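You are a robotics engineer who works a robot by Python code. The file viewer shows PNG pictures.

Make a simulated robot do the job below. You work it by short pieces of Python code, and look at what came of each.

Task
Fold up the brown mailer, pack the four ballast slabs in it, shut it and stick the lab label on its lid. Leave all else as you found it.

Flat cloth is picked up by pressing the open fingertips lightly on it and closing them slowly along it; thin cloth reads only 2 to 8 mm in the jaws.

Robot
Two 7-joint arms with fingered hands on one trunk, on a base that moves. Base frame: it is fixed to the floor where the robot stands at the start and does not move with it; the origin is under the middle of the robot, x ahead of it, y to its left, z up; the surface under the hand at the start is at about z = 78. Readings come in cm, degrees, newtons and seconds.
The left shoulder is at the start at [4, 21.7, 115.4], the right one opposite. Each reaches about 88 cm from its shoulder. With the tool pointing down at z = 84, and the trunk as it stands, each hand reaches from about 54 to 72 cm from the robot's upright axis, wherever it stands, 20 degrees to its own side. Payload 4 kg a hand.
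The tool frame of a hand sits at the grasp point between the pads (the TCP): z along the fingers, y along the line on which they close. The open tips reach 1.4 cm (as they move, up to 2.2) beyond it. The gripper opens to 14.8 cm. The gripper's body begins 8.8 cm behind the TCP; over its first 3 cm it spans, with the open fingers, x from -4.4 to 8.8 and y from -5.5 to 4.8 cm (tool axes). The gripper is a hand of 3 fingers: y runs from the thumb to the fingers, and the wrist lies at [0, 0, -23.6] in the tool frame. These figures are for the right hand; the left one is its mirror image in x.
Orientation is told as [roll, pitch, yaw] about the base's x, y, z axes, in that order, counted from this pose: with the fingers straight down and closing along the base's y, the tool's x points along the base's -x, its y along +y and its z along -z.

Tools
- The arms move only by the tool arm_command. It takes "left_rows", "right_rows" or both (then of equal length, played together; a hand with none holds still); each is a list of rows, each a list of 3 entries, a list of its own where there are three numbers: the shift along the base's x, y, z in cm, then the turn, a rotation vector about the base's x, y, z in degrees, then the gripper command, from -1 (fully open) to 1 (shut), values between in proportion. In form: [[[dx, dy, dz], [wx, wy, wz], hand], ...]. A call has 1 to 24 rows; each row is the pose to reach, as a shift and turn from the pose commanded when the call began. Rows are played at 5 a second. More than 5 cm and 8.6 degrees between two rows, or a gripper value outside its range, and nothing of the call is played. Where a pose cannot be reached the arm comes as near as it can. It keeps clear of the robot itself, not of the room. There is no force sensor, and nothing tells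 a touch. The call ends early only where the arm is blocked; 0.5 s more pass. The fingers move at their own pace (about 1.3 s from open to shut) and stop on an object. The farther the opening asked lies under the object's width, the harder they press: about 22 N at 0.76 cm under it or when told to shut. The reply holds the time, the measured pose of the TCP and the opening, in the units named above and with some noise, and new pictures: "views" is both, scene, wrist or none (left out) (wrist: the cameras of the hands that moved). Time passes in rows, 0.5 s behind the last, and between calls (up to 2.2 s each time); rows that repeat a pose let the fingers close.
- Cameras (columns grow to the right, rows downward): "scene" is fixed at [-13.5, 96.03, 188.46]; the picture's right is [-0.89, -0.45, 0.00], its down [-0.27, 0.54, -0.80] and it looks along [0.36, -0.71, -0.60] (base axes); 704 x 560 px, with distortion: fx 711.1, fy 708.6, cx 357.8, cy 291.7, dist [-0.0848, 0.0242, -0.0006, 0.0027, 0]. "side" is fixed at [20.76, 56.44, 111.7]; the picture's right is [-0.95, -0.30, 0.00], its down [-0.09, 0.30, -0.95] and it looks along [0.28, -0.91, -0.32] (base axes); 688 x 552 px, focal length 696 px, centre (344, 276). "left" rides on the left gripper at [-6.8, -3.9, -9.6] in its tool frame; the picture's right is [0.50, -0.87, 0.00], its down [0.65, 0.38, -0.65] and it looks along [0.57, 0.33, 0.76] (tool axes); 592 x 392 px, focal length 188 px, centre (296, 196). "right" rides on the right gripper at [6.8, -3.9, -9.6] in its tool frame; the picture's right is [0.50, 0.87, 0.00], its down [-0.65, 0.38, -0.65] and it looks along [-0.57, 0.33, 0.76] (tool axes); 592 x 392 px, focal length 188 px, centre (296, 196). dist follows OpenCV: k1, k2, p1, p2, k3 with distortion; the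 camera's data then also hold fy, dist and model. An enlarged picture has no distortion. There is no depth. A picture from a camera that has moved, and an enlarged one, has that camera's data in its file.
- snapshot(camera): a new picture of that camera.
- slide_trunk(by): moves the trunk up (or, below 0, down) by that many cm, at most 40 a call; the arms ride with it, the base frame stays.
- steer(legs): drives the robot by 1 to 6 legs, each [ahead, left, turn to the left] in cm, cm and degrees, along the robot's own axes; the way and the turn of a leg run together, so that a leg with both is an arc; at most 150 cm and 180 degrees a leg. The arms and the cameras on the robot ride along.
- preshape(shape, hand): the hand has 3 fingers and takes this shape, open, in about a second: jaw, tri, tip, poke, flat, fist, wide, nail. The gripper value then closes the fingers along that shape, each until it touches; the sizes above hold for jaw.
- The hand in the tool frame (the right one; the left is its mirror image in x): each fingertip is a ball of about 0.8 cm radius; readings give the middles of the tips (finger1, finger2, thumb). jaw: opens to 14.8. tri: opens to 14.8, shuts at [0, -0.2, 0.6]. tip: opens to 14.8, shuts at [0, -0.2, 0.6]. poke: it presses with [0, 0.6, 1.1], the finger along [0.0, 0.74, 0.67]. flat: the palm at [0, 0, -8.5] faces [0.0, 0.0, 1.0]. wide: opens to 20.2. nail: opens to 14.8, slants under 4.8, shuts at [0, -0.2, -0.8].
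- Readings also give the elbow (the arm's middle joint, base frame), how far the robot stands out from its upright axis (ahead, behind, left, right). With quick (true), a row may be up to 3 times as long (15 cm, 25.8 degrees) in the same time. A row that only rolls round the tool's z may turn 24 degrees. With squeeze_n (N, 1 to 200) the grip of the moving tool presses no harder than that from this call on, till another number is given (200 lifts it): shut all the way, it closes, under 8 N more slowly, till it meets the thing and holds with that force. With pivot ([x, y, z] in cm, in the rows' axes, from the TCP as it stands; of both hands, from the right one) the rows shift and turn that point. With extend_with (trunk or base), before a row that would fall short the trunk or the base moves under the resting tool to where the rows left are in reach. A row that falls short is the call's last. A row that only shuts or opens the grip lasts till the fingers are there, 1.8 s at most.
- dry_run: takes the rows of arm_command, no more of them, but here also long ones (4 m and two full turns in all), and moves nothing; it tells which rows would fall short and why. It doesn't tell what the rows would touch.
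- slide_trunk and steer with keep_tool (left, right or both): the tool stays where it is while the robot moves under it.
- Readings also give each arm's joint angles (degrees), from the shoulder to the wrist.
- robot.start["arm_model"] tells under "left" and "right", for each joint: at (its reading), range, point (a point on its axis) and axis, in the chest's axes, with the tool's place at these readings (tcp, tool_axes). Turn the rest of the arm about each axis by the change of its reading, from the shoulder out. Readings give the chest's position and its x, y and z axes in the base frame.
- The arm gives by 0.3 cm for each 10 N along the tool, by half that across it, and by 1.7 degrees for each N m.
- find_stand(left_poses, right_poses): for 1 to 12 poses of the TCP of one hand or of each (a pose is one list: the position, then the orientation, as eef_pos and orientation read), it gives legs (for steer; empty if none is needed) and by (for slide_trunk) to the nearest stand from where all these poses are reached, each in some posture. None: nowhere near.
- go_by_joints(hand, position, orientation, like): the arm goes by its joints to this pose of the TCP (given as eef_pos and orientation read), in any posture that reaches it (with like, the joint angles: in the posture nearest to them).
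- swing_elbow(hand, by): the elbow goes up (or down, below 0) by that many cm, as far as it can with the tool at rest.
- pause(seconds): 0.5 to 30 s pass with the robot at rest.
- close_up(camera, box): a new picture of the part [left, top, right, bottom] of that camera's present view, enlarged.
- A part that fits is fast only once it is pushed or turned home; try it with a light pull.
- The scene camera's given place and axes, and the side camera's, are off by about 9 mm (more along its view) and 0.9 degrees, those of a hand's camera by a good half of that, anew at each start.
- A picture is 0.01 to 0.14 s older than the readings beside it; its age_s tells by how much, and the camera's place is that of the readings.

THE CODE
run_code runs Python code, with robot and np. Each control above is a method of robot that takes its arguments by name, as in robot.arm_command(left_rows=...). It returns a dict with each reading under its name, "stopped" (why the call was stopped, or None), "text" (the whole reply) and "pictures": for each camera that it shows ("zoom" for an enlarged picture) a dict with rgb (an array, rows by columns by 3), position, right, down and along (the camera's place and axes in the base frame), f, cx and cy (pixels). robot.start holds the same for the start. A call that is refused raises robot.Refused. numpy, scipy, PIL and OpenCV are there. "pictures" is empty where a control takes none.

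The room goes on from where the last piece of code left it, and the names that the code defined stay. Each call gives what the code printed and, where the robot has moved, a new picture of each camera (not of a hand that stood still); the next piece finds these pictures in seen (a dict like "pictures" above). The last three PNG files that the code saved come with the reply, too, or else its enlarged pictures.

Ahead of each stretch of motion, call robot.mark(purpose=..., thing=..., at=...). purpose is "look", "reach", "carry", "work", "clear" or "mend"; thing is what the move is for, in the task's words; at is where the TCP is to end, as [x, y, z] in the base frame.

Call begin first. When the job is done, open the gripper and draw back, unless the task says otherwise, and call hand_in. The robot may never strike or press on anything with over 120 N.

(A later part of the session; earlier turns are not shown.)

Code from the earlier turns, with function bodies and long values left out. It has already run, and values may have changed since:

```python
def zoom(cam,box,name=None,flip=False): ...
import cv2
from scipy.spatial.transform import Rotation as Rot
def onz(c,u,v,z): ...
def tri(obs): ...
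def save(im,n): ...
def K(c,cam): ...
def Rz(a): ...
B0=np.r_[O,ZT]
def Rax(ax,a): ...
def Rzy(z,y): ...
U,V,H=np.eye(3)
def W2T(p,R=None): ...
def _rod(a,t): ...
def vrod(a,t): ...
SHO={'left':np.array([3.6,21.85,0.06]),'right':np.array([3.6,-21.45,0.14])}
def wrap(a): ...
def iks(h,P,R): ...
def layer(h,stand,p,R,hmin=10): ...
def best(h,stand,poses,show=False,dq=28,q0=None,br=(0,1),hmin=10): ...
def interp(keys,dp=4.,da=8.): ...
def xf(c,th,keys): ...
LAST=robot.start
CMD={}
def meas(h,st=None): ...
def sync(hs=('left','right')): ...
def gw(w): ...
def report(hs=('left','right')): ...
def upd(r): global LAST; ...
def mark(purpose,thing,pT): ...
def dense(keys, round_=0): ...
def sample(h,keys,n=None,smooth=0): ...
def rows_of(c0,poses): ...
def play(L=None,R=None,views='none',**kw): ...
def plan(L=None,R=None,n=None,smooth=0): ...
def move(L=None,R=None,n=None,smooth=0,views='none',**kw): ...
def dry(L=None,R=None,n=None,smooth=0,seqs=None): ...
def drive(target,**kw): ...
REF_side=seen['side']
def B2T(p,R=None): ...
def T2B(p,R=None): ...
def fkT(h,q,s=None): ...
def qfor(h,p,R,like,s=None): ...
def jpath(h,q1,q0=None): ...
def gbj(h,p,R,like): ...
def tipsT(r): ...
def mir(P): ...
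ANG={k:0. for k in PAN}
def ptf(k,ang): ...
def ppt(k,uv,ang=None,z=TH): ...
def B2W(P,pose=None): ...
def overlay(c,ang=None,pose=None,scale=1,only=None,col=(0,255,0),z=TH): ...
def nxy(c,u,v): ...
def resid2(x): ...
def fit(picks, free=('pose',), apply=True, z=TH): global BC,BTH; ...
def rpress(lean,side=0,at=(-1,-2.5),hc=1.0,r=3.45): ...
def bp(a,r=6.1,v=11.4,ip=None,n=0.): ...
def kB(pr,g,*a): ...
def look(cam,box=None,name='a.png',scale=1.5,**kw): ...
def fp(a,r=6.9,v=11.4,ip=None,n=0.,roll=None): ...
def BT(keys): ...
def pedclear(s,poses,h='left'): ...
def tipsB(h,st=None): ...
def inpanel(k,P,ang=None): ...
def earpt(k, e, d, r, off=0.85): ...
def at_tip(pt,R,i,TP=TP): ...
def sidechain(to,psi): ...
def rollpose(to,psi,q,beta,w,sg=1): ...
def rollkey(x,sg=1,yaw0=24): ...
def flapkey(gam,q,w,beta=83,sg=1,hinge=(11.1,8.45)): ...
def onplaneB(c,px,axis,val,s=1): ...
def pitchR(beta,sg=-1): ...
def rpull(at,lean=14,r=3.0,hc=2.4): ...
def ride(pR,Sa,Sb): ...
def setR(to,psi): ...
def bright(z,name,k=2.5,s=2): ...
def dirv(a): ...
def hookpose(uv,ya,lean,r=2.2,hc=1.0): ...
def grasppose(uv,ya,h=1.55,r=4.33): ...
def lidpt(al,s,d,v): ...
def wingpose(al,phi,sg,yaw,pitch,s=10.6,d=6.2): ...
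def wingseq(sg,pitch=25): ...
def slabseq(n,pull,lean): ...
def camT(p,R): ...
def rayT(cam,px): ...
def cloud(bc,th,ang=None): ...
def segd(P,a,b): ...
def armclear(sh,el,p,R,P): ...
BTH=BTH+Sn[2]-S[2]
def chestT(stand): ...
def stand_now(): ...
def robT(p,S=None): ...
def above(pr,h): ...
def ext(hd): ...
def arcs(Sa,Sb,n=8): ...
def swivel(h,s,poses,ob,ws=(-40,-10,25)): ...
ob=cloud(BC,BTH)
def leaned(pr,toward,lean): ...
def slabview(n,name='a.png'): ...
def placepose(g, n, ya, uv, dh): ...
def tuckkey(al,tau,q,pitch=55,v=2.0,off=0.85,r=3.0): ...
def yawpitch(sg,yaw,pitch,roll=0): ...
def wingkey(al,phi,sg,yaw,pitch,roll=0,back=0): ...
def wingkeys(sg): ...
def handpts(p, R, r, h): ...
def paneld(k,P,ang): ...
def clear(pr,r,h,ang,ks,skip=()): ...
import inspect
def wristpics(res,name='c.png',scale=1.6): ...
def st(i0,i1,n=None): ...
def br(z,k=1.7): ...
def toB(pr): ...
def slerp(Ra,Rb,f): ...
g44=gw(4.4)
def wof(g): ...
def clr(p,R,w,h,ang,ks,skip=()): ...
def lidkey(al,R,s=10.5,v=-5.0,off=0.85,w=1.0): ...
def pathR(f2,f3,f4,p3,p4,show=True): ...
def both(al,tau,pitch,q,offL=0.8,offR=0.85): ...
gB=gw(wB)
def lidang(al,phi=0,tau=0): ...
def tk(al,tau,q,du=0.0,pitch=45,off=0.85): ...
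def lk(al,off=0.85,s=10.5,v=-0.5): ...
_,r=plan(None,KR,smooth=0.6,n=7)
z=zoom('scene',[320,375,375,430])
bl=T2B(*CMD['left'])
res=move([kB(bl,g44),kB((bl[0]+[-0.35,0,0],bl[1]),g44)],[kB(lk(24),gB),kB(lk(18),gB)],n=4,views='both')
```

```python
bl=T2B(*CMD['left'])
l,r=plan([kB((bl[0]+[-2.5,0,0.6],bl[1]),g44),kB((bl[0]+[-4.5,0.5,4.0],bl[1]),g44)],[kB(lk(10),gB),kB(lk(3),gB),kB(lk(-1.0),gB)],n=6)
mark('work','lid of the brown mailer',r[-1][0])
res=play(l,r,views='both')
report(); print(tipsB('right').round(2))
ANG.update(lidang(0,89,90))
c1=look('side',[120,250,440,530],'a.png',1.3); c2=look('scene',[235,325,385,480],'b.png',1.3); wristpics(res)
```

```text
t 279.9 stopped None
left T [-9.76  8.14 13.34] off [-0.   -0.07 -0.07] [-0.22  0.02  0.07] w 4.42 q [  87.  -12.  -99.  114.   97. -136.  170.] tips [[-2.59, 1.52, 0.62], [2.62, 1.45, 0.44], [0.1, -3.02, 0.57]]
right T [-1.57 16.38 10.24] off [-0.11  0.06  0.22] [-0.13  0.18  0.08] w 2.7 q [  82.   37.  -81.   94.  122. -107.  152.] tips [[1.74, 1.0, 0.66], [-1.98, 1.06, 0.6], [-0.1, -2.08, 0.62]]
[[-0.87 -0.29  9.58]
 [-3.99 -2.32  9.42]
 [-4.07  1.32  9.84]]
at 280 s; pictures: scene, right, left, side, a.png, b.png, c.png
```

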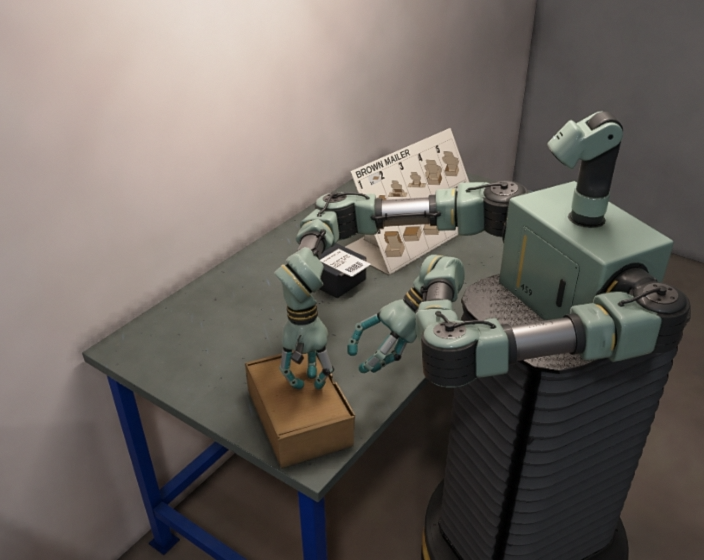

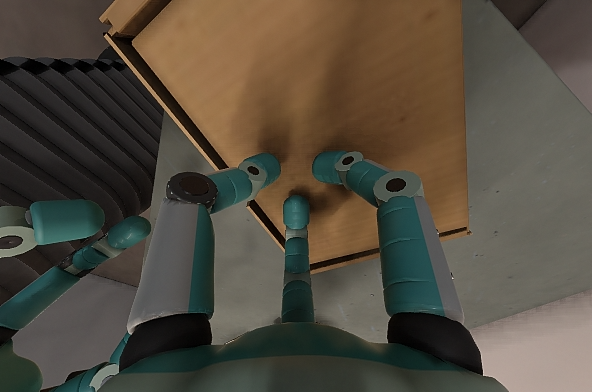

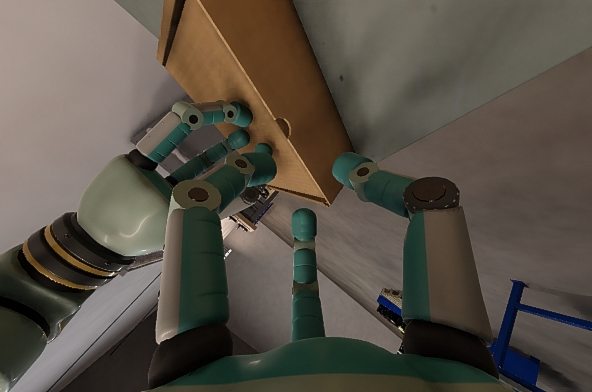

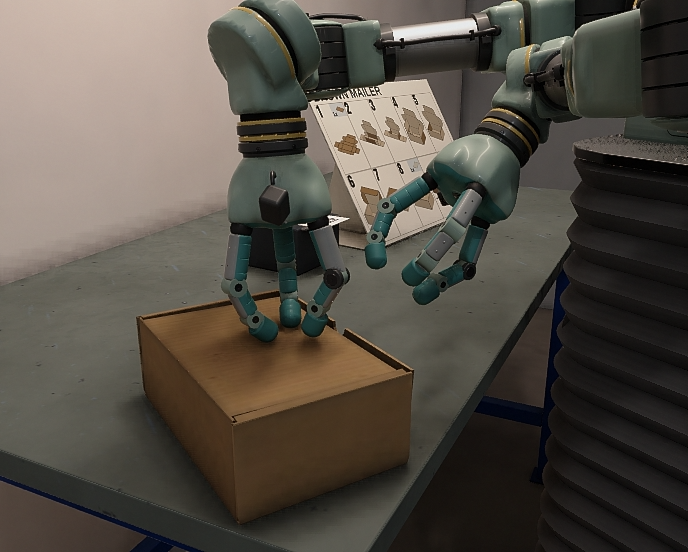

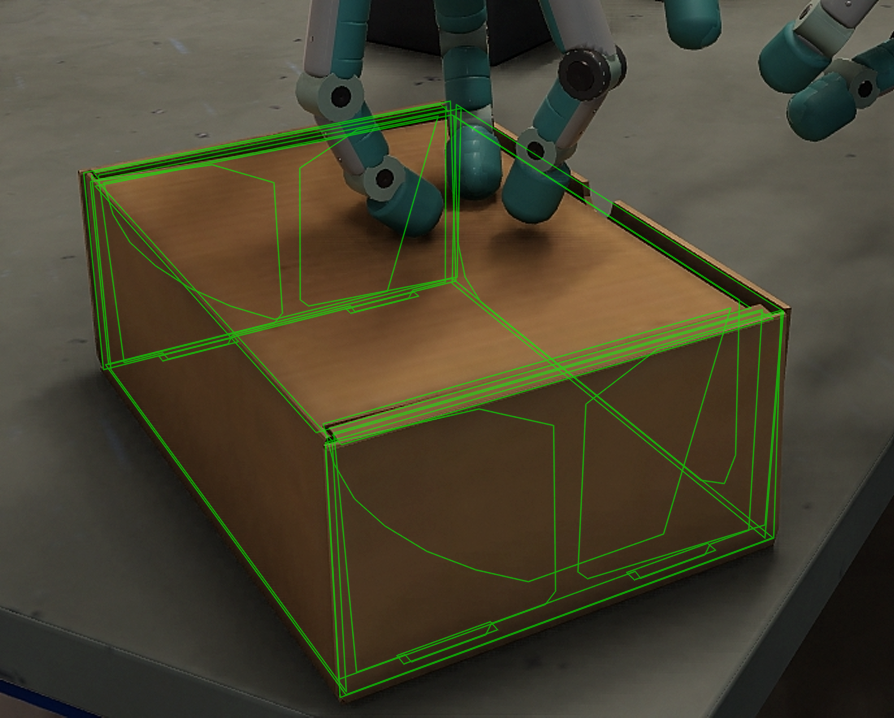

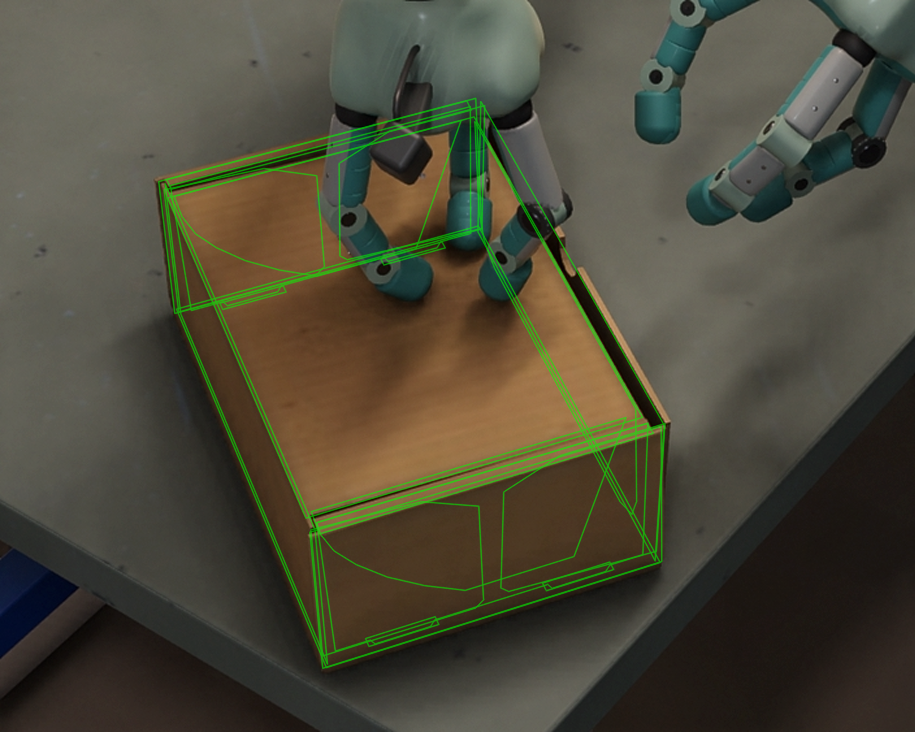

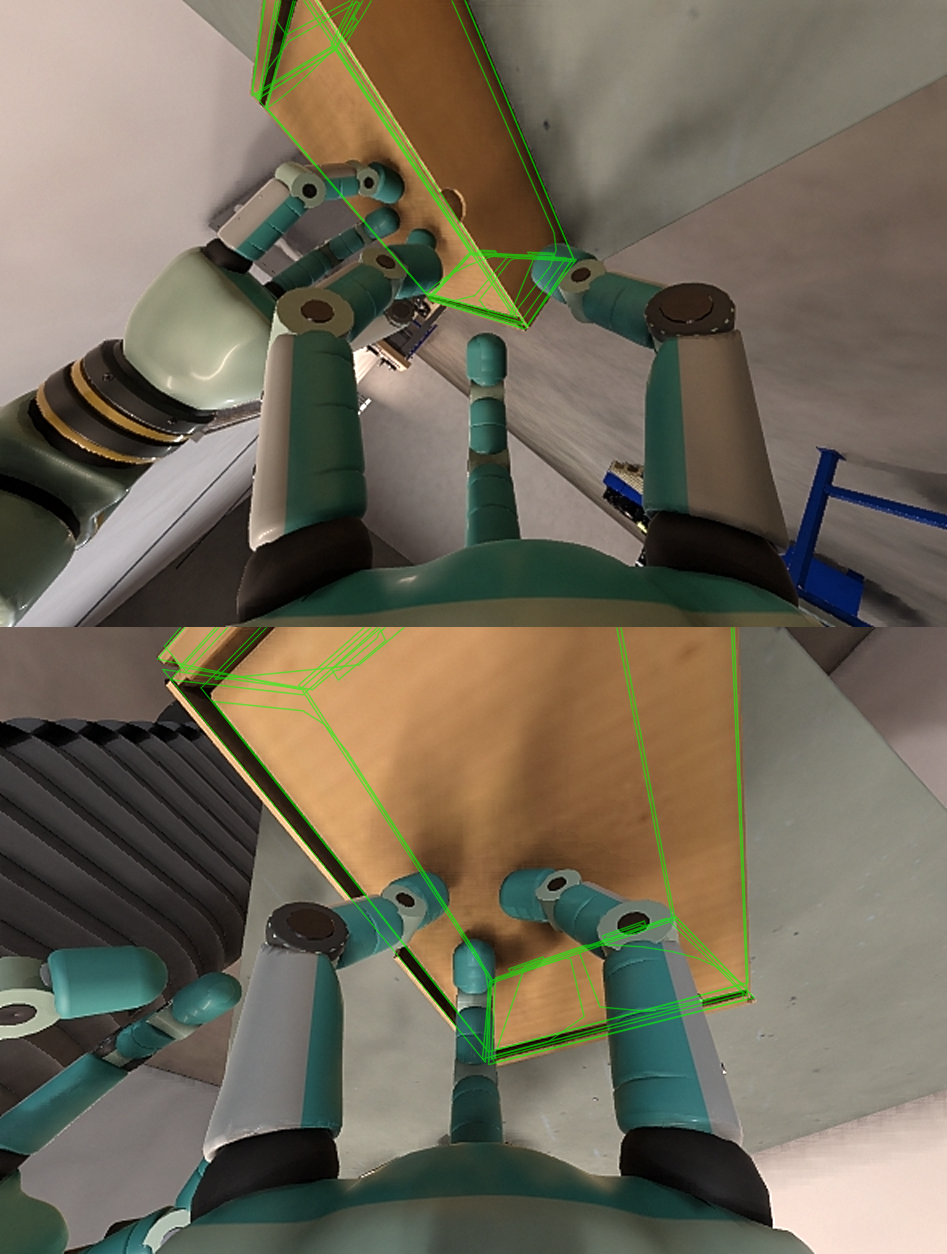

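```python
zs=zoom('scene',[295,235,385,307]); save(br(zs,1.5),'a.png')
print(type(REF_side), list(REF_side.keys()) if isinstance(REF_side,dict) else '')
x=REF_side['rgb'] if isinstance(REF_side,dict) else REF_side
save(cv2.resize(br(x[190:290,230:370],1.5),None,fx=6,fy=6,interpolation=cv2.INTER_CUBIC),'b.png')
zc=zoom('scene',[375,185,475,265]); save(br(zc,1.2),'c.png')
```

```text
<class 'dict'> ['position', 'right', 'down', 'along', 'f', 'cx', 'cy', 'age_s', 'rgb']
at 280 s; pictures: a.png, b.png, c.png
```

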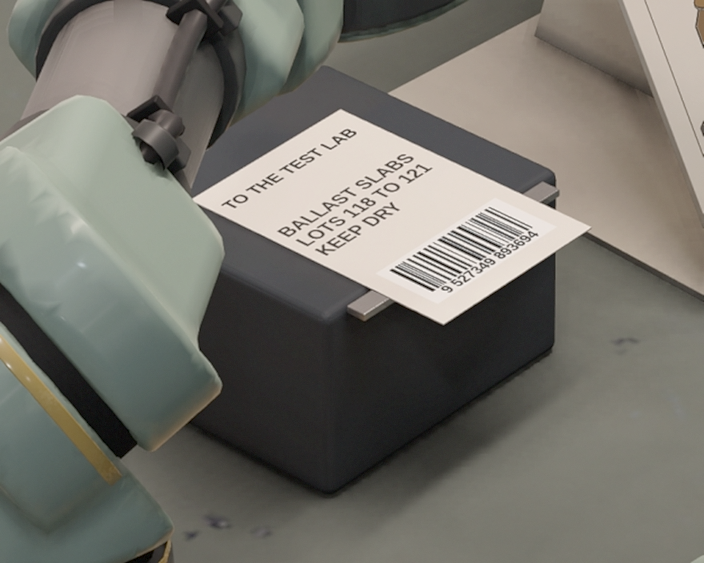

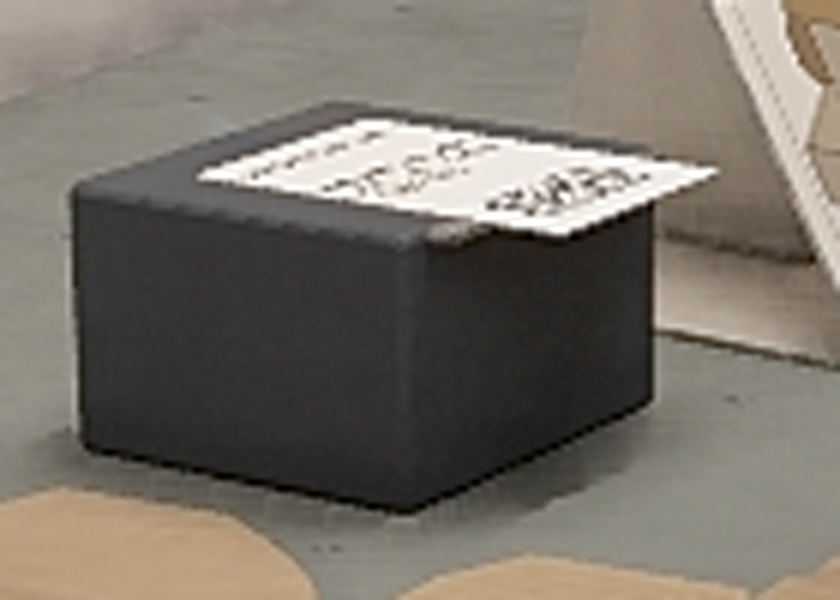

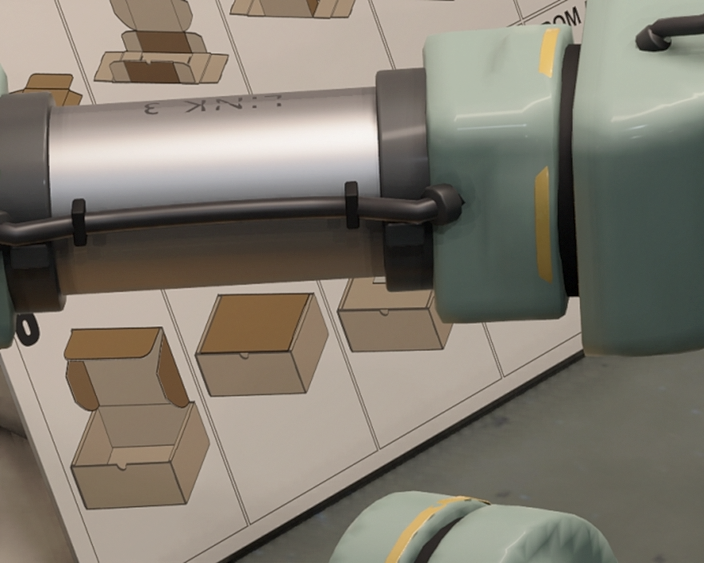

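```python
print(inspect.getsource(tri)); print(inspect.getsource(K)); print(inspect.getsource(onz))
cs=K(zs,'scene'); cd=K(REF_side,'side')
sc=[(193,200),(341,110),(591,229),(443,325)]; sd=[(195,177),(375,117),(720,171),(560,235)]
LC=[]
for a,b in zip(sc,sd):
    b=(230+b[0]/6,190+b[1]/6)
    o=tri([(cs,a),(cd,b)]); print(o)
```

```text
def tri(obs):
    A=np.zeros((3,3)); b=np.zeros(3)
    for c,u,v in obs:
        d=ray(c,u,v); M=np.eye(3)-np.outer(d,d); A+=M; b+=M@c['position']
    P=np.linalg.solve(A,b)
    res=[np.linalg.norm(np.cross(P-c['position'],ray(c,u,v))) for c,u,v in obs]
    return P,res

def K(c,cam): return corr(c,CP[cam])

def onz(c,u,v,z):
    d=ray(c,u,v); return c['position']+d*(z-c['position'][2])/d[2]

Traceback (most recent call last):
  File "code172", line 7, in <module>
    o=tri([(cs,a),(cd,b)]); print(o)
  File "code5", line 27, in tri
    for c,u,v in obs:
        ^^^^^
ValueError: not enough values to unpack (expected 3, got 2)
at 280 s; pictures: none, as the robot has not moved
```

```python
LC=[]
for a,b in zip(sc,sd):
    b=(230+b[0]/6,190+b[1]/6)
    P,e=tri([(cs,*a),(cd,*b)]); LC.append(W2T(P)); print(W2T(P).round(2),np.round(e,2))
LC=np.array(LC)
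for hh in (6.6,6.8):
    Q=np.array([W2T(onz(cs,*a,B0[2]+hh)) for a in sc]); print(hh,Q.round(2).tolist(),[round(np.linalg.norm(Q[i]-Q[(i+1)%4]),2) for i in range(4)], np.degrees(np.arctan2(*(Q[0]-Q[3]+Q[1]-Q[2])[[1,0]])))
for a,b in (((328,318),(410,243)),((328,494),(408,513)),((363,316),(440,243)),((556,187),None),((553,350),(652,402))):
    if b: P,e=tri([(cs,*a),(cd,230+b[0]/6,190+b[1]/6)]); print('disp',W2T(P).round(2),np.round(e,2))
    else: print(W2T(onz(cs,*a,B0[2]+6.5)))
```

```text
[ 26.46 -23.41   7.49] [0.08 0.08]
[ 25.31 -30.58   7.78] [0.07 0.07]
[ 14.16 -29.53   7.65] [0.02 0.02]
[ 15.04 -22.15   7.54] [0. 0.]
6.6 [[27.23, -24.5, 6.6], [26.5, -32.06, 6.6], [15.07, -30.86, 6.6], [15.84, -23.26, 6.6]] [np.float64(7.6), np.float64(11.5), np.float64(7.63), np.float64(11.46)] -6.108156280639902
6.8 [[27.04, -24.26, 6.8], [26.31, -31.81, 6.8], [14.9, -30.6, 6.8], [15.67, -23.03, 6.8]] [np.float64(7.59), np.float64(11.48), np.float64(7.62), np.float64(11.44)] -6.108156280639963
disp [ 18.5  -20.56   7.32] [0.06 0.06]
disp [ 18.54 -20.34   0.26] [0.01 0.01]
disp [ 18.02 -21.58   7.09] [0.12 0.12]
[ 17.61 -32.45   6.5 ]
disp [ 17.21 -31.7    0.28] [0.04 0.04]
at 280 s; pictures: none, as the robot has not moved
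```

```python
print([(h,round(ext(h),1)) for h in range(0,70,10)]); print(stand_now(), {k:np.shape(v) for k,v in ob.items()})
```

```text
[(0, np.float64(22.6)), (10, np.float64(23.8)), (20, np.float64(24.5)), (30, np.float64(24.7)), (40, np.float64(24.5)), (50, np.float64(23.7)), (60, np.float64(22.4))]
[np.float64(-41.80719120311419), np.float64(-21.98061978371372), np.float64(61.91270670495315), 113.74] {'lid': (300, 3), 'card': (120, 3), 'disp': (25, 3)}
at 280 s; pictures: none, as the robot has not moved
```

```python
LYAW=-6.1; LH=7.5
LN=np.array([14.66,-25.9,LH])   # middle of the label's near edge (table frame)
def Rlab(yawd,pitch):  # thumb on top, two fingers below
    d=Rz(yawd)@np.array([1.,0,0]); b=np.radians(pitch)
    return Rzy(d*np.cos(b)-H*np.sin(b),-d*np.sin(b)-H*np.cos(b))
dL=Rz(LYAW)@np.array([1.,0,0])
Rp_=Rlab(LYAW,8); pp=LN+0.6*dL
pick=[(pp-8*dL+[0,0,3],Rp_),(pp-4*dL,Rp_),(pp,Rp_),(pp-4*dL+[0,0,2],Rp_)]
Rq=Rlab(BTH,18); pq=B2T([-5.0,0,11.5])
carry=[(pick[-1][0]*(1-f)+(pq+[0,0,4])*f,slerp(Rp_,Rq,f)) for f in np.linspace(0.1,1,8)]
place=[(pq,Rq),(B2T([-10,0,11.5]),Rq)]
def RLp(tilt,az,ro=0):  # left press: tool tilted toward azimuth az (blank), 
    z=np.array([np.sin(np.radians(tilt))*np.cos(np.radians(az)),np.sin(np.radians(tilt))*np.sin(np.radians(az)),-np.cos(np.radians(tilt))])
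    return Rax(z,ro)@Rzy(z,np.array([np.cos(np.radians(az)),np.sin(np.radians(az)),0])+0.01*H)
out=[]
for u in (-56,-50,-44):
  for v in (-26,-18,-10,-2):
    for hd in (10,20,30,40,50):
        s_=[u,v,hd,113.7]
        if -16-u-ext(hd)<2: continue
        a=best('right',s_,pick+carry+place,br=(0,1,2,3),dq=45)
        b=max((best('left',s_,[B2T(np.array([x,0,hh]),RLp(25,-70,ro)) for x,hh in((4,14),(4,10),(0,10),(-4,10))],br=(1,3)),ro) for ro in (-120,-60,0,60,120,180))
        out.append((min(a,b[0]),a,b,s_))
for o in sorted(out,key=lambda x:-x[0])[:15]: print(np.round(o[1]),np.round(o[2]),o[3])
```

```text
28.0 [ 39. 180.] [-56, -10, 10, 113.7]
27.0 [ 54. 120.] [-56, -18, 20, 113.7]
27.0 [ 44. 120.] [-56, -18, 10, 113.7]
25.0 [41.  0.] [-56, -26, 20, 113.7]
23.0 [ 39. 180.] [-56, -2, 10, 113.7]
21.0 [ 49. 120.] [-56, -10, 20, 113.7]
21.0 [ 38. 120.] [-56, -18, 30, 113.7]
22.0 [ 17. 120.] [-56, -26, 30, 113.7]
16.0 [ 25. 180.] [-50, -10, 10, 113.7]
15.0 [ 41. 180.] [-56, -2, 20, 113.7]
14.0 [ 35. 120.] [-56, -10, 30, 113.7]
13.0 [ 52. 120.] [-56, -26, 10, 113.7]
14.0 [ 12. 120.] [-56, -18, 40, 113.7]
12.0 [ 25. 180.] [-50, -2, 10, 113.7]
11.0 [ 34. 180.] [-50, -10, 20, 113.7]
at 280 s; pictures: none, as the robot has not moved
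```

```python
for s_ in ([-56,-18,20,113.7],[-58,-16,20,113.7],[-58,-20,25,113.7]):
    print(s_); print(best('right',s_,pick+carry+place,br=(1,3),dq=45,show=3))
    for ro in (0,60,120,180,-60,-120): print(ro,round(best('left',s_,[B2T(np.array([x,0,hh]),RLp(25,-70,ro)) for x,hh in((4,14),(4,10),(0,10),(-4,10))],br=(1,3))),end='; ')
    print()
```

```text
[-56, -18, 20, 113.7]
0 [  7.3 -25.1  10.5] [  57.   43.  -92.  117.   23. -127.  -33.] m 27 el [-15. -50.  20.]
3 [ 11.3 -25.5   9.5] [  61.   43.  -95.  109.   19. -116.  -35.] m 35 el [-14. -50.  22.]
6 [  6.1 -11.1  11.6] [  68.   35. -100.  115.   17. -104.  -47.] m 29 el [-12. -44.  23.]
9 [ 0.6  4.4 14. ] [  75.   24. -101.  111.   16.  -79.  -63.] m 33 el [-10. -37.  26.]
12 [-3.1 14.8 11.5] [ 70.  15. -94.  96.  12. -53. -84.] m 38 el [-11. -31.  23.]
13 [-5.8 10.6 11.5] [ 71.  20. -99. 108.  11. -61. -77.] m 36 el [-11. -35.  24.]
27.482087307442356
0 54; 60 54; 120 54; 180 22; -60 54; -120 13; 
[-58, -16, 20, 113.7]
0 [  7.3 -25.1  10.5] [  60.   46.  -94.  115.   20. -120.  -34.] m 29 el [-17. -49.  22.]
3 [ 11.3 -25.5   9.5] [  63.   45.  -97.  106.   17. -110.  -35.] m 38 el [-16. -49.  23.]
6 [  6.1 -11.1  11.6] [  71.   38. -103.  114.   15.  -98.  -47.] m 30 el [-14. -44.  25.]
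9 [ 0.6  4.4 14. ] [  78.   27. -104.  110.   14.  -74.  -62.] m 34 el [-12. -37.  28.]
12 [-3.1 14.8 11.5] [ 72.  18. -97.  96.  10. -50. -82.] m 41 el [-13. -31.  25.]
13 [-5.8 10.6 11.5] [  74.   24. -101.  108.    8.  -57.  -75.] m 36 el [-12. -35.  26.]
29.489761751310212
0 50; 60 50; 120 50; 180 22; -60 50; -120 16; 
[-58, -20, 25, 113.7]
0 [  7.3 -25.1  10.5] [  60.   45.  -95.  115.   27. -130.  -27.] m 29 el [-14. -49.  22.]
3 [ 11.3 -25.5   9.5] [  63.   45.  -98.  107.   23. -118.  -30.] m 37 el [-13. -49.  23.]
6 [  6.1 -11.1  11.6] [  71.   37. -103.  113.   19. -105.  -43.] m 31 el [-11. -44.  25.]
9 [ 0.6  4.4 14. ] [  81.   26. -108.  108.   17.  -79.  -56.] m 36 el [-10. -36.  30.]
12 [-3.1 14.8 11.5] [ 72.  18. -96.  94.  11. -52. -80.] m 41 el [-11. -31.  25.]
13 [-5.8 10.6 11.5] [  74.   23. -101.  106.   10.  -60.  -72.] m 38 el [-11. -34.  26.]
29.02550254135341
0 36; 60 36; 120 36; 180 8; -60 36; -120 24;
at 280 s; pictures: none, as the robot has not moved
```

```python
def RLpress(k,lean=11):  # two digits abreast on the near side; k picks which digit is the far one
    z=np.array([np.sin(np.radians(lean)),0,-np.cos(np.radians(lean))])
    return Rax(z,120*k)@Rzy(z,[-1,0,0])
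SD=[-55.5,-15.5,20,113.7]
print(best('right',SD,pick+carry+place,br=(1,3),dq=45,show=4))
S0=stand_now()
for k in (0,1,2):
    Rk=RLpress(k); ps=[B2T(np.array([x,y,hh]),Rk) for x,y,hh in((4,9,18),(5.4,0,14),(5.4,0,10),(0,0,10),(-3.5,0,10))]
    un=ride(ps[0],SD,S0)
    print('k',k,'cam dir',(Rk@np.array([-6.8,-3.9,0])).round(1),'rot from now',np.degrees((Rot.from_matrix(un[1])*Rot.from_matrix(CMD['left'][1]).inv()).magnitude()).round(),un[0].round(1))
    print(best('left',SD,ps,br=(1,3),show=2))
un=ride((pick[0][0]+[-1,0,7],Rp_),SD,S0); print(un[0],T2B(un[0]),np.degrees((Rot.from_matrix(un[1])*Rot.from_matrix(CMD['right'][1]).inv()).as_rotvec()))
report()
```

```text
0 [  7.3 -25.1  10.5] [  54.   47.  -89.  120.   19. -124.  -36.] m 24 el [-16. -50.  20.]
4 [  9.8 -21.5  10.1] [  60.   45.  -95.  114.   15. -112.  -40.] m 30 el [-14. -48.  22.]
8 [ 2.5 -0.7 13.2] [  75.   31. -105.  118.   15.  -90.  -54.] m 26 el [-10. -39.  27.]
12 [-3.1 14.8 11.5] [ 72.  18. -98. 101.  11. -56. -79.] m 41 el [-10. -31.  24.]
13 [-5.8 10.6 11.5] [  73.   24. -103.  112.    9.  -63.  -72.] m 32 el [-10. -34.  25.]
24.69451042061886
k 0 cam dir [3.8 6.8 0.7] rot from now 143.0 [-33.4  43.   18. ]
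0 [-5.9 27.2 18. ] [  63.   -1.   -1.   77.   81. -180.  -57.] m -90 el [-27.  17.  22.]
2 [ 2.5 23.6 10. ] [ 90.  14. -96.  48. 114. -98. -77.] m 33 el [-27.  24.  35.]
4 [-2.3 16.1 10. ] [  89.   18.  -93.   74.  112. -106.  -52.] m 41 el [-29.  26.  35.]
-149.91253784587772
k 1 cam dir [ 3.9 -6.8  0.8] rot from now 104.0 [-33.4  43.   18. ]
0 [-5.9 27.2 18. ] [  63.   -1.   -1.   77.   81. -180. -177.] m -90 el [-27.  17.  22.]
2 [ 2.5 23.6 10. ] [  71.    5.  -37.   48.   76. -131.  166.] m 6 el [-27.  20.  26.]
4 [-2.3 16.1 10. ] [  67.   10.  -49.   74.  103. -148. -160.] m 12 el [-29.  22.  23.]
-149.98798125157347
k 2 cam dir [-7.7 -0.  -1.5] rot from now 43.0 [-33.4  43.   18. ]
0 [-5.9 27.2 18. ] [  63.   -1.   -1.   77.   81. -180.   62.] m -90 el [-27.  17.  22.]
2 [ 2.5 23.6 10. ] [ 90.  14. -96.  48. 114. -98.  43.] m 33 el [-27.  24.  35.]
4 [-2.3 16.1 10. ] [  89.   18.  -93.   74.  112. -106.   68.] m 41 el [-29.  26.  35.]
-149.91253784587772
[10.61 12.15 17.5 ] [  0.07 -13.    17.5 ] [  89.85   32.57 -115.14]
t 279.9 stopped None
left T [-9.76  8.14 13.34] off [-0.   -0.07 -0.07] [-0.22  0.02  0.07] w 4.42 q [  87.  -12.  -99.  114.   97. -136.  170.] tips [[-2.59, 1.52, 0.62], [2.62, 1.45, 0.44], [0.1, -3.02, 0.57]]
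right T [-1.57 16.38 10.24] off [-0.11  0.06  0.22] [-0.13  0.18  0.08] w 2.7 q [  82.   37.  -81.   94.  122. -107.  152.] tips [[1.74, 1.0, 0.66], [-1.98, 1.06, 0.6], [-0.1, -2.08, 0.62]]
at 280 s; pictures: none, as the robot has not moved
```

```python
RLk=RLpress(0)
Lw=ride(B2T(np.array([4,8,19.]),RLk),SD,S0); Rw=ride((pick[0][0]+[-1,0,7],Rp_),SD,S0)
pl0,Rl0=CMD['left']; pr0,Rr0=CMD['right']
print('L rotvec',np.degrees(Rot.from_matrix(Lw[1]@Rl0.T).as_rotvec()).round(),'tool z now',Rl0[:,2].round(2),'end',Lw[1][:,2].round(2))
def lin(pa,pb,Ra,Rb,n): return [(pa+(pb-pa)*f,slerp(Ra,Rb,f)) for f in np.linspace(0,1,n)]
print(best('left',S0,lin(pl0,Lw[0],Rl0,Lw[1],16),br=(1,3),show=3,dq=35,q0=np.array(LAST['left_joint angles'])))
print(best('right',S0,lin(pr0+[0,0,5],Rw[0],Rr0,Rw[1],16),br=(1,3),show=3,dq=35,q0=np.array(LAST['right_joint angles'])))
ps=lin(B2T([4,8,19.]),B2T([5.4,0,10.]),Rz(BTH)@RLk,Rz(BTH)@RLk,8)
print(best('left',SD,ps,br=(1,3),show=2))
```

```text
L rotvec [  14.   69. -124.] tool z now [ 0.38  0.6  -0.71] end [-0.03  0.19 -0.98]
0 [-9.8  8.2 13.4] [ 106.  -17. -113.  113.   91. -106.  166.] m 6 el [-32.  14.  44.]
3 [-14.3  15.2  14.5] [  70.    6.  -77.  121.   91. -139.  116.] m 23 el [-44.  23.  24.]
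6 [-18.8  22.2  15.6] [ 89.  23. -88. 118.  91. -99.  64.] m 26 el [-53.  28.  35.]
9 [-23.4  29.2  16.8] [  73.   26.  -61.  106.  109. -124.   23.] m 38 el [-56.  27.  28.]
12 [-27.9  36.2  17.9] [  88.   31.  -78.   90.  117. -114.  -21.] m 47 el [-58.  28.  35.]
15 [-32.4  43.1  19. ] [  93.   29.  -83.   74.  120. -120.  -58.] m 44 el [-57.  28.  38.]
5.986485195069688
0 [-1.5 16.3 15. ] [  64.  -29.   40.   93.   32. -180.  111.] m -90 el [-21.   6.  24.]
3 [ 1.  15.5 15.5] [  46.    5.    5.  109.  118. -180. -169.] m -90 el [-5. -6. 13.]
6 [ 3.4 14.7 16. ] [  44.  -15.   33.  123.   91. -180.  175.] m -90 el [-15.  -2.  12.]
9 [ 5.8 13.8 16.5] [  23.    6.   13.  133.   63. -121.  180.] m -19 el [ -9. -16.   4.]
12 [ 8.2 13.  17. ] [  14.    2.    7.  135.   27.  -90. -171.] m -26 el [-14. -19.   1.]
15 [10.6 12.1 17.5] [  92.   42. -128.  129.   56. -144.    2.] m 15 el [ 12. -14.  35.]
-149.98518545691687
0 [-5.  26.7 19. ] [  93.   29.  -83.   74.  120. -120.  -58.] m 44 el [-34.  32.  38.]
2 [-2.9 25.8 16.4] [  90.   25.  -83.   69.  116. -116.  -62.] m 48 el [-32.  30.  36.]
4 [-0.7 24.9 13.9] [  88.   21.  -83.   62.  112. -112.  -66.] m 44 el [-30.  28.  35.]
6 [ 1.4 24.1 11.3] [  81.   15.  -72.   53.  102. -116.  -69.] m 38 el [-28.  25.  31.]
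7 [ 2.5 23.6 10. ] [  76.   10.  -56.   48.   89. -121.  -72.] m 33 el [-27.  22.  29.]
33.10953484584118
at 280 s; pictures: none, as the robot has not moved
```

```python
def Rlab(yawd,pitch,ro=120):  # one digit on top (finger1), two below
    d=Rz(yawd)@np.array([1.,0,0]); b=np.radians(pitch); z=d*np.cos(b)-H*np.sin(b)
    return Rax(z,-ro)@Rzy(z,-d*np.sin(b)-H*np.cos(b))
for ro in (120,-120): print(ro,(tipsT(1)@Rlab(0,0,ro).T).round(2).tolist(),(Rlab(0,0,ro)@np.array([6.8,-3.9,-9.6])).round(1))
Rp_=Rlab(LYAW,8); Rq=Rlab(BTH,18)
pick=[(p,Rp_) for p,_ in pick]; place=[(p,Rq) for p,_ in place]; carry=[(pick[-1][0]*(1-f)+(pq+[0,0,4])*f,slerp(Rp_,Rq,f)) for f in np.linspace(0.1,1,8)]
print(best('right',SD,[(pick[0][0]+[-1,0,7],Rp_),(pick[0][0]+[-.5,0,3.5],Rp_)]+pick+carry+place,br=(1,3),dq=45,show=3))
Rw=ride((pick[0][0]+[-1,0,7],Rp_),SD,S0); print(np.degrees(Rot.from_matrix(Rw[1]@Rr0.T).as_rotvec()).round())
print(best('right',S0,lin(pr0+[0,0,5],Rw[0],Rr0,Rw[1],16),br=(1,3),show=3,dq=35,q0=np.array(LAST['right_joint angles'])))
```

```text
120 [[0.6, -0.0, 1.0], [0.6, -0.87, -0.5], [0.6, 0.87, -0.5]] [-9.6  6.8  3.9]
-120 [[0.6, 0.87, -0.5], [0.6, 0.0, 1.0], [0.6, -0.87, -0.5]] [-9.6  0.  -7.8]
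0 [  6.3 -25.1  17.5] [  67.   49.  -95.  129.   37. -138. -148.] m 15 el [-13. -50.  25.]
3 [ 11.3 -25.5   7.5] [  71.   43. -114.  109.   25. -119. -139.] m 33 el [-12. -47.  25.]
6 [  9.8 -21.5  10.1] [  76.   42. -116.  114.   26. -118. -142.] m 30 el [-11. -46.  27.]
9 [ 4.3 -5.9 12.4] [  88.   28. -127.  119.   23. -103. -148.] m 20 el [ -8. -37.  33.]
12 [-1.2  9.6 14.7] [  98.   14. -130.  111.   14.  -73. -155.] m 17 el [ -9. -28.  39.]
15 [-5.8 10.6 11.5] [  95.   13. -132.  112.    5.  -70. -155.] m 15 el [ -9. -28.  37.]
14.862058930073598
[ 57. -60. -25.]
0 [-1.5 16.3 15. ] [ 107.   36. -112.   93.  132.  -85.  139.] m 32 el [ 10. -11.  44.]
3 [ 1.  15.5 15.5] [  64.   35.  -47.  108.  120. -146.  180.] m -8 el [  9. -12.  24.]
6 [ 3.4 14.7 16. ] [  44.  -22.   18.  121.   49. -173.  118.] m -9 el [-20.  -0.  13.]
9 [ 5.8 13.8 16.5] [  32.    5.   -7.  130.   55. -154.  138.] m -10 el [ -8. -11.   7.]
12 [ 8.2 13.  17. ] [  32.   32.  -34.  133.   37. -129.  157.] m 1 el [  3. -20.  10.]
15 [10.6 12.1 17.5] [  34.   41.  -51.  129.   12. -118.  170.] m 2 el [  7. -24.  13.]
-90.49641630155965
at 280 s; pictures: none, as the robot has not moved
```

```python
Rp_=Rlab(LYAW,8,0); Rq=Rlab(BTH,18,0)
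pick=[(p,Rp_) for p,_ in pick]; place=[(p,Rq) for p,_ in place]
k=(CMD['right'][0]+[0,0,6.0],CMD['right'][1],gB)
mark('clear','lid of the brown mailer',k[0])
res=move(None,[k],n=3,views='both')
report(('right',))
c1=look('side',[120,250,440,530],None); c2=look('scene',[235,325,385,480],None)
save(br(c1['rgb'],1.6),'a.png'); save(br(c2['rgb'],1.6),'b.png')
look('left',None,'c.png',1.6);
```

```text
t 281.0 stopped None
right T [-1.56 16.41 15.97] off [-0.1   0.09 -0.05] [-0.13  0.18  0.08] w 2.68 q [  89.   37.  -81.   94.  130. -113.  155.] tips [[1.74, 1.0, 0.66], [-1.74, 1.09, 0.66], [-0.1, -2.08, 0.62]]
at 281 s; pictures: scene, right, side, a.png, b.png, c.png
```

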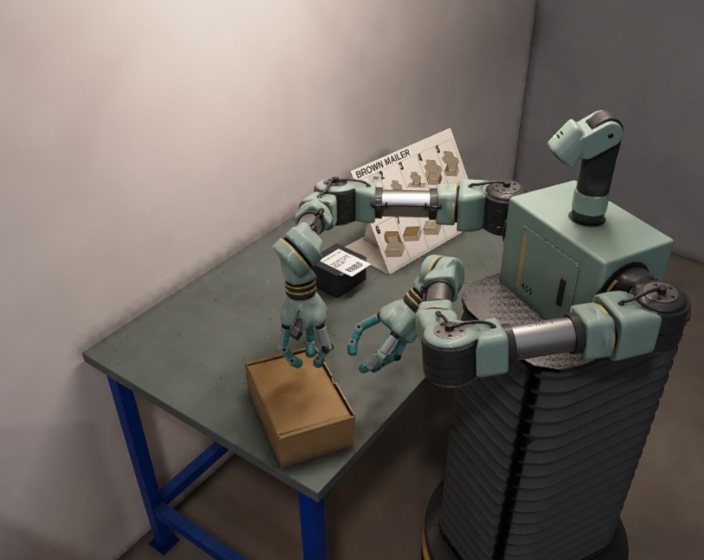

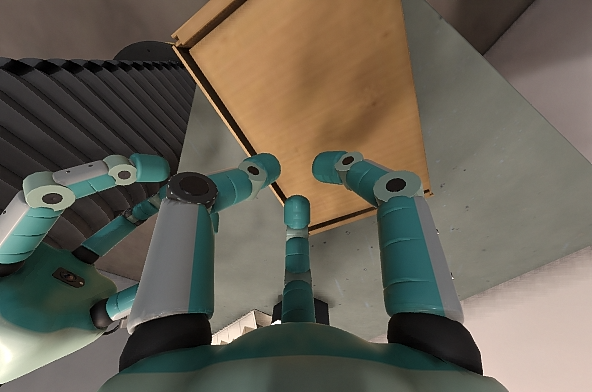

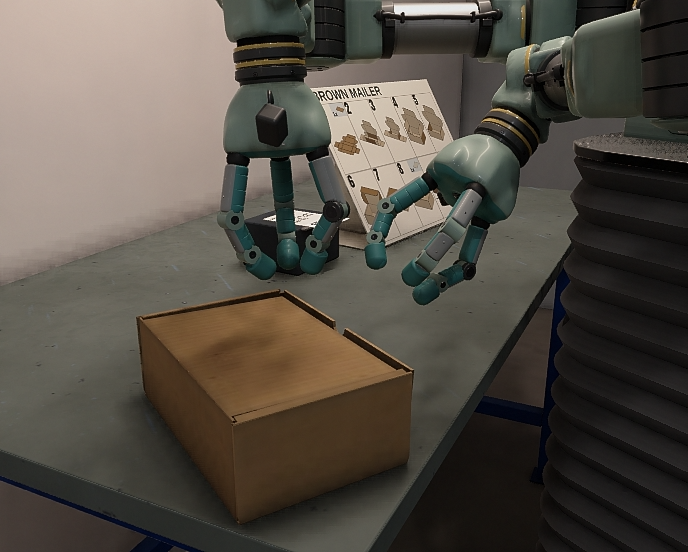

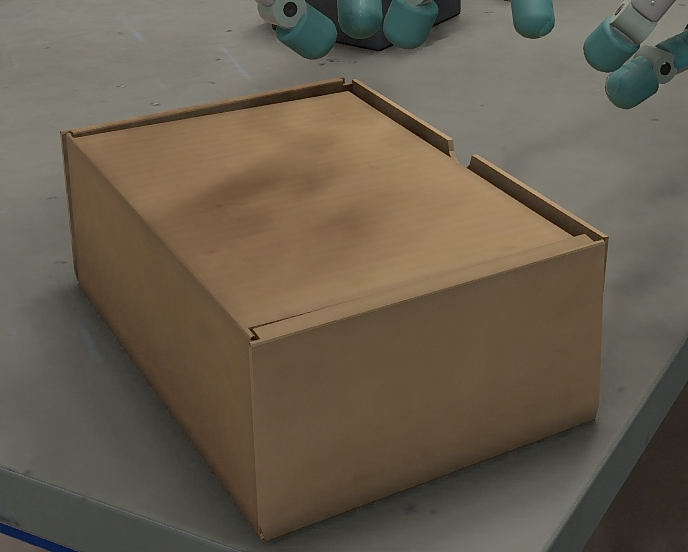

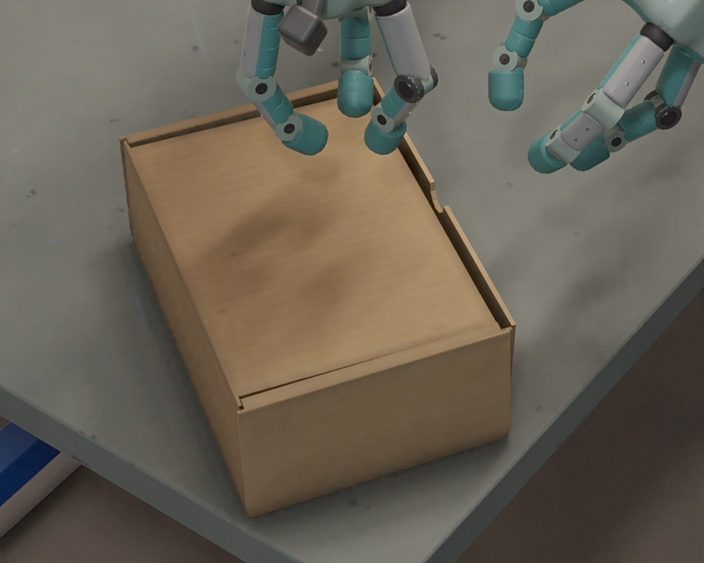

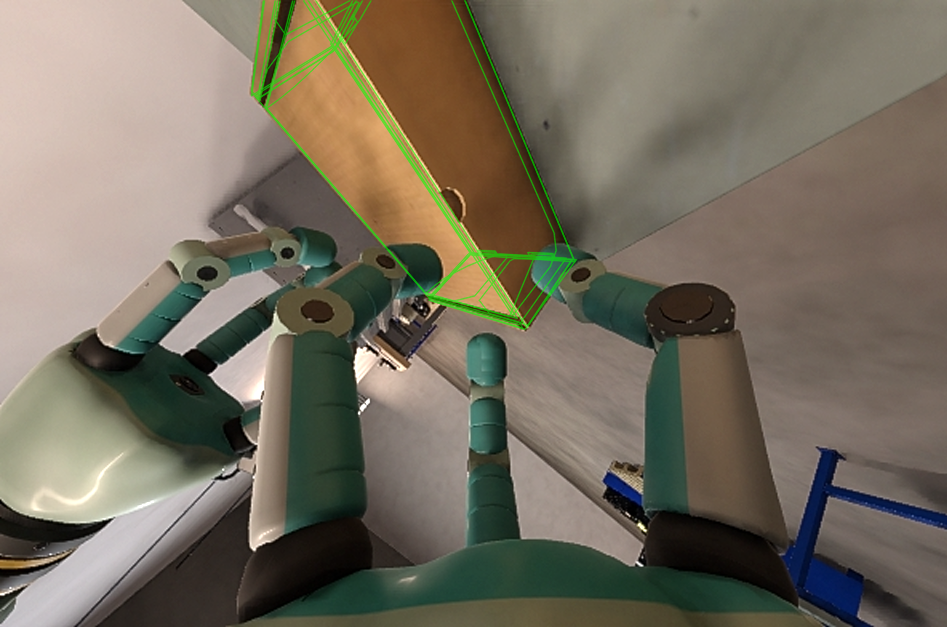

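```python
S0=stand_now(); SD[3]=S0[3]; print(S0)
elR=W2T(LAST['right_elbow']); elL=W2T(LAST['left_elbow']); print(elR,elL)
for s_ in arcs(S0,SD,8):
    pr_=ride(meas('right'),S0,s_); pl_=ride(meas('left'),S0,s_); e=ride((elR,np.eye(3)),S0,s_)[0]; cc,Rc=chestT(s_); sh=cc+Rc@SHO['right']
    print(np.round(s_[:3],1),'gap %.1f'%(-16-s_[0]-ext(s_[2])),'R',pr_[0].round(1),'L',pl_[0].round(1),T2B(pl_[0]).round(1),'el',e.round(1),'card %.1f'%armclear(sh,e,*pr_,ob['card']))
```

```text
[np.float64(-41.92883863449523), np.float64(-21.979240494622537), np.float64(61.91270670495315), 114.11]
[ 10.69 -11.11  35.89] [-33.79  16.9   33.72]
[-41.9 -22.   61.9] gap 3.8 R [-1.6 16.4 16. ] L [-9.7  8.2 13.3] [-14.2   2.1  13.3] el [ 10.7 -11.1  35.9] card 27.3
[-43.8 -21.7  56.7] gap 5.0 R [-0.1 12.8 16. ] L [-9.   5.3 13.3] [-16.2  -0.1  13.3] el [  9.6 -15.7  35.9] card 24.2
[-45.7 -21.3  51.4] gap 6.2 R [ 1.   9.1 16. ] L [-8.6  2.5 13.3] [-18.4  -2.   13.3] el [  8.  -20.2  35.9] card 21.9
[-47.5 -20.7  46.2] gap 7.5 R [ 1.7  5.3 16. ] L [-8.4 -0.4 13.3] [-20.7  -3.7  13.3] el [  6.  -24.5  35.9] card 20.6
[-49.3 -20.   41. ] gap 8.9 R [ 2.1  1.4 16. ] L [-8.5 -3.4 13.3] [-23.2  -5.2  13.3] el [  3.7 -28.7  35.9] card 20.5
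[-51.  -19.1  35.7] gap 10.4 R [ 2.2 -2.5 16. ] L [-8.8 -6.2 13.3] [-25.9  -6.4  13.3] el [  1.  -32.6  35.9] card 21.5
[-52.6 -18.   30.5] gap 11.9 R [ 1.8 -6.3 16. ] L [-9.4 -9.1 13.3] [-28.6  -7.4  13.3] el [ -2.1 -36.2  35.9] card 23.5
[-54.1 -16.8  25.2] gap 13.4 R [  1.2 -10.2  16. ] L [-10.3 -11.9  13.3] [-31.4  -8.2  13.3] el [ -5.4 -39.5  35.9] card 25.8
[-55.5 -15.5  20. ] gap 15.0 R [  0.2 -13.9  16. ] L [-11.4 -14.6  13.3] [-34.3  -8.7  13.3] el [ -9.1 -42.6  35.9] card 27.0
at 281 s; pictures: none, as the robot has not moved
```

```python
mark('reach','lab label',ride(meas('right'),S0,SD)[0])
res=drive(SD); sync(); report()
zs2=zoom('scene',[295,235,385,307]); save(br(zs2,1.4),'a.png')
zc=zoom('scene',[375,165,475,265]); save(br(zc,1.2),'b.png')
```

```text
[np.float64(-55.110941545270826), np.float64(-15.86664179605565), np.float64(19.612706704953155), 113.92] None
t 283.4 stopped None
left T [-11.09 -15.12  13.25] off [0. 0. 0.] [0. 0. 0.] w 4.42 q [  87.  -12.  -99.  114.   96. -136.  170.] tips [[-2.59, 1.52, 0.62], [2.62, 1.45, 0.44], [0.1, -3.02, 0.57]]
right T [  0.47 -14.63  16.01] off [0. 0. 0.] [0. 0. 0.] w 2.68 q [  88.   37.  -81.   93.  130. -113.  155.] tips [[1.74, 1.0, 0.66], [-1.74, 1.09, 0.66], [-0.1, -2.08, 0.62]]
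at 283 s; pictures: scene, right, left, side, a.png, b.png
```

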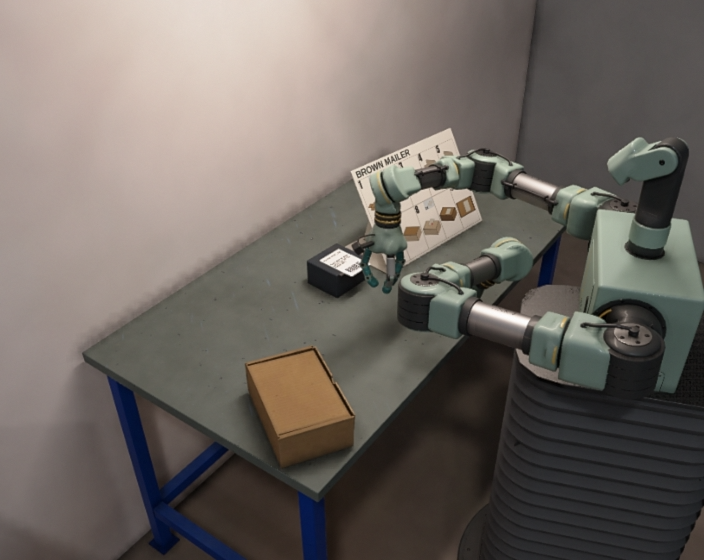

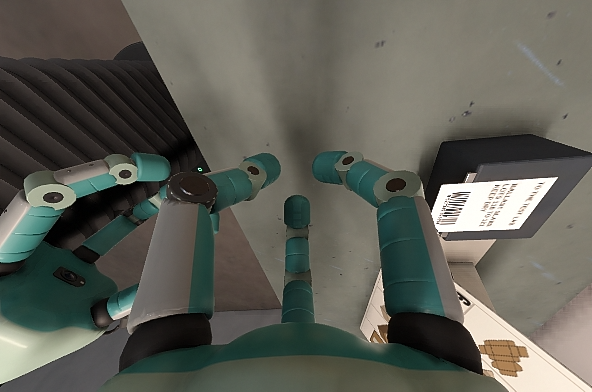

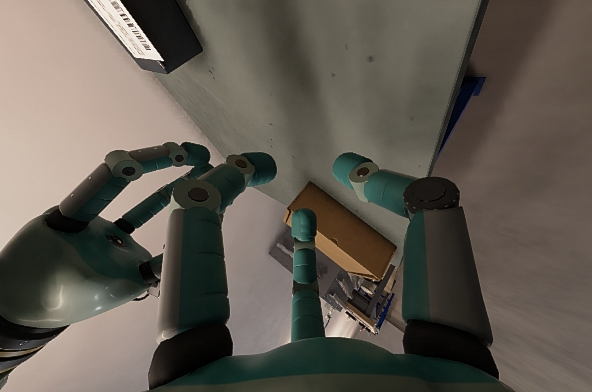

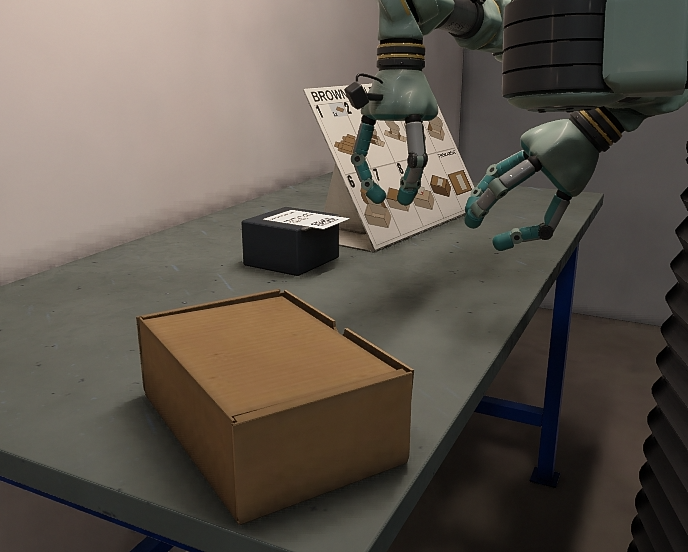

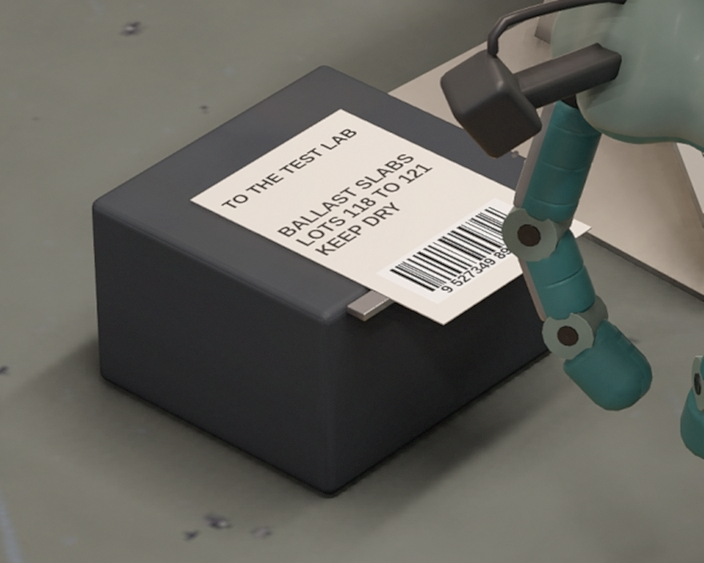

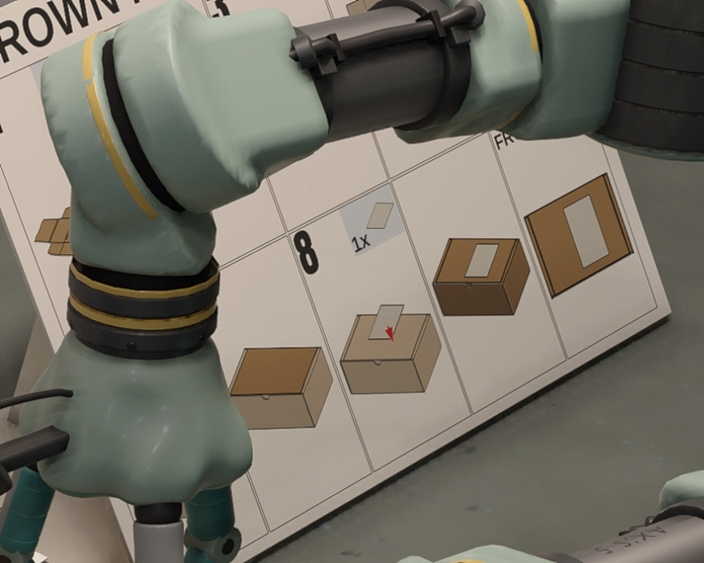

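```python
za=zoom('scene',[432,186,477,228]); save(br(za,1.2),'a.png')
zb_=zoom('side',[425,160,480,205]); save(br(zb_,1.2),'b.png')
zr=zoom('right',[425,125,592,250]); save(br(zr,1.4),'c.png')
```

```text
at 283 s; pictures: a.png, b.png, c.png
```

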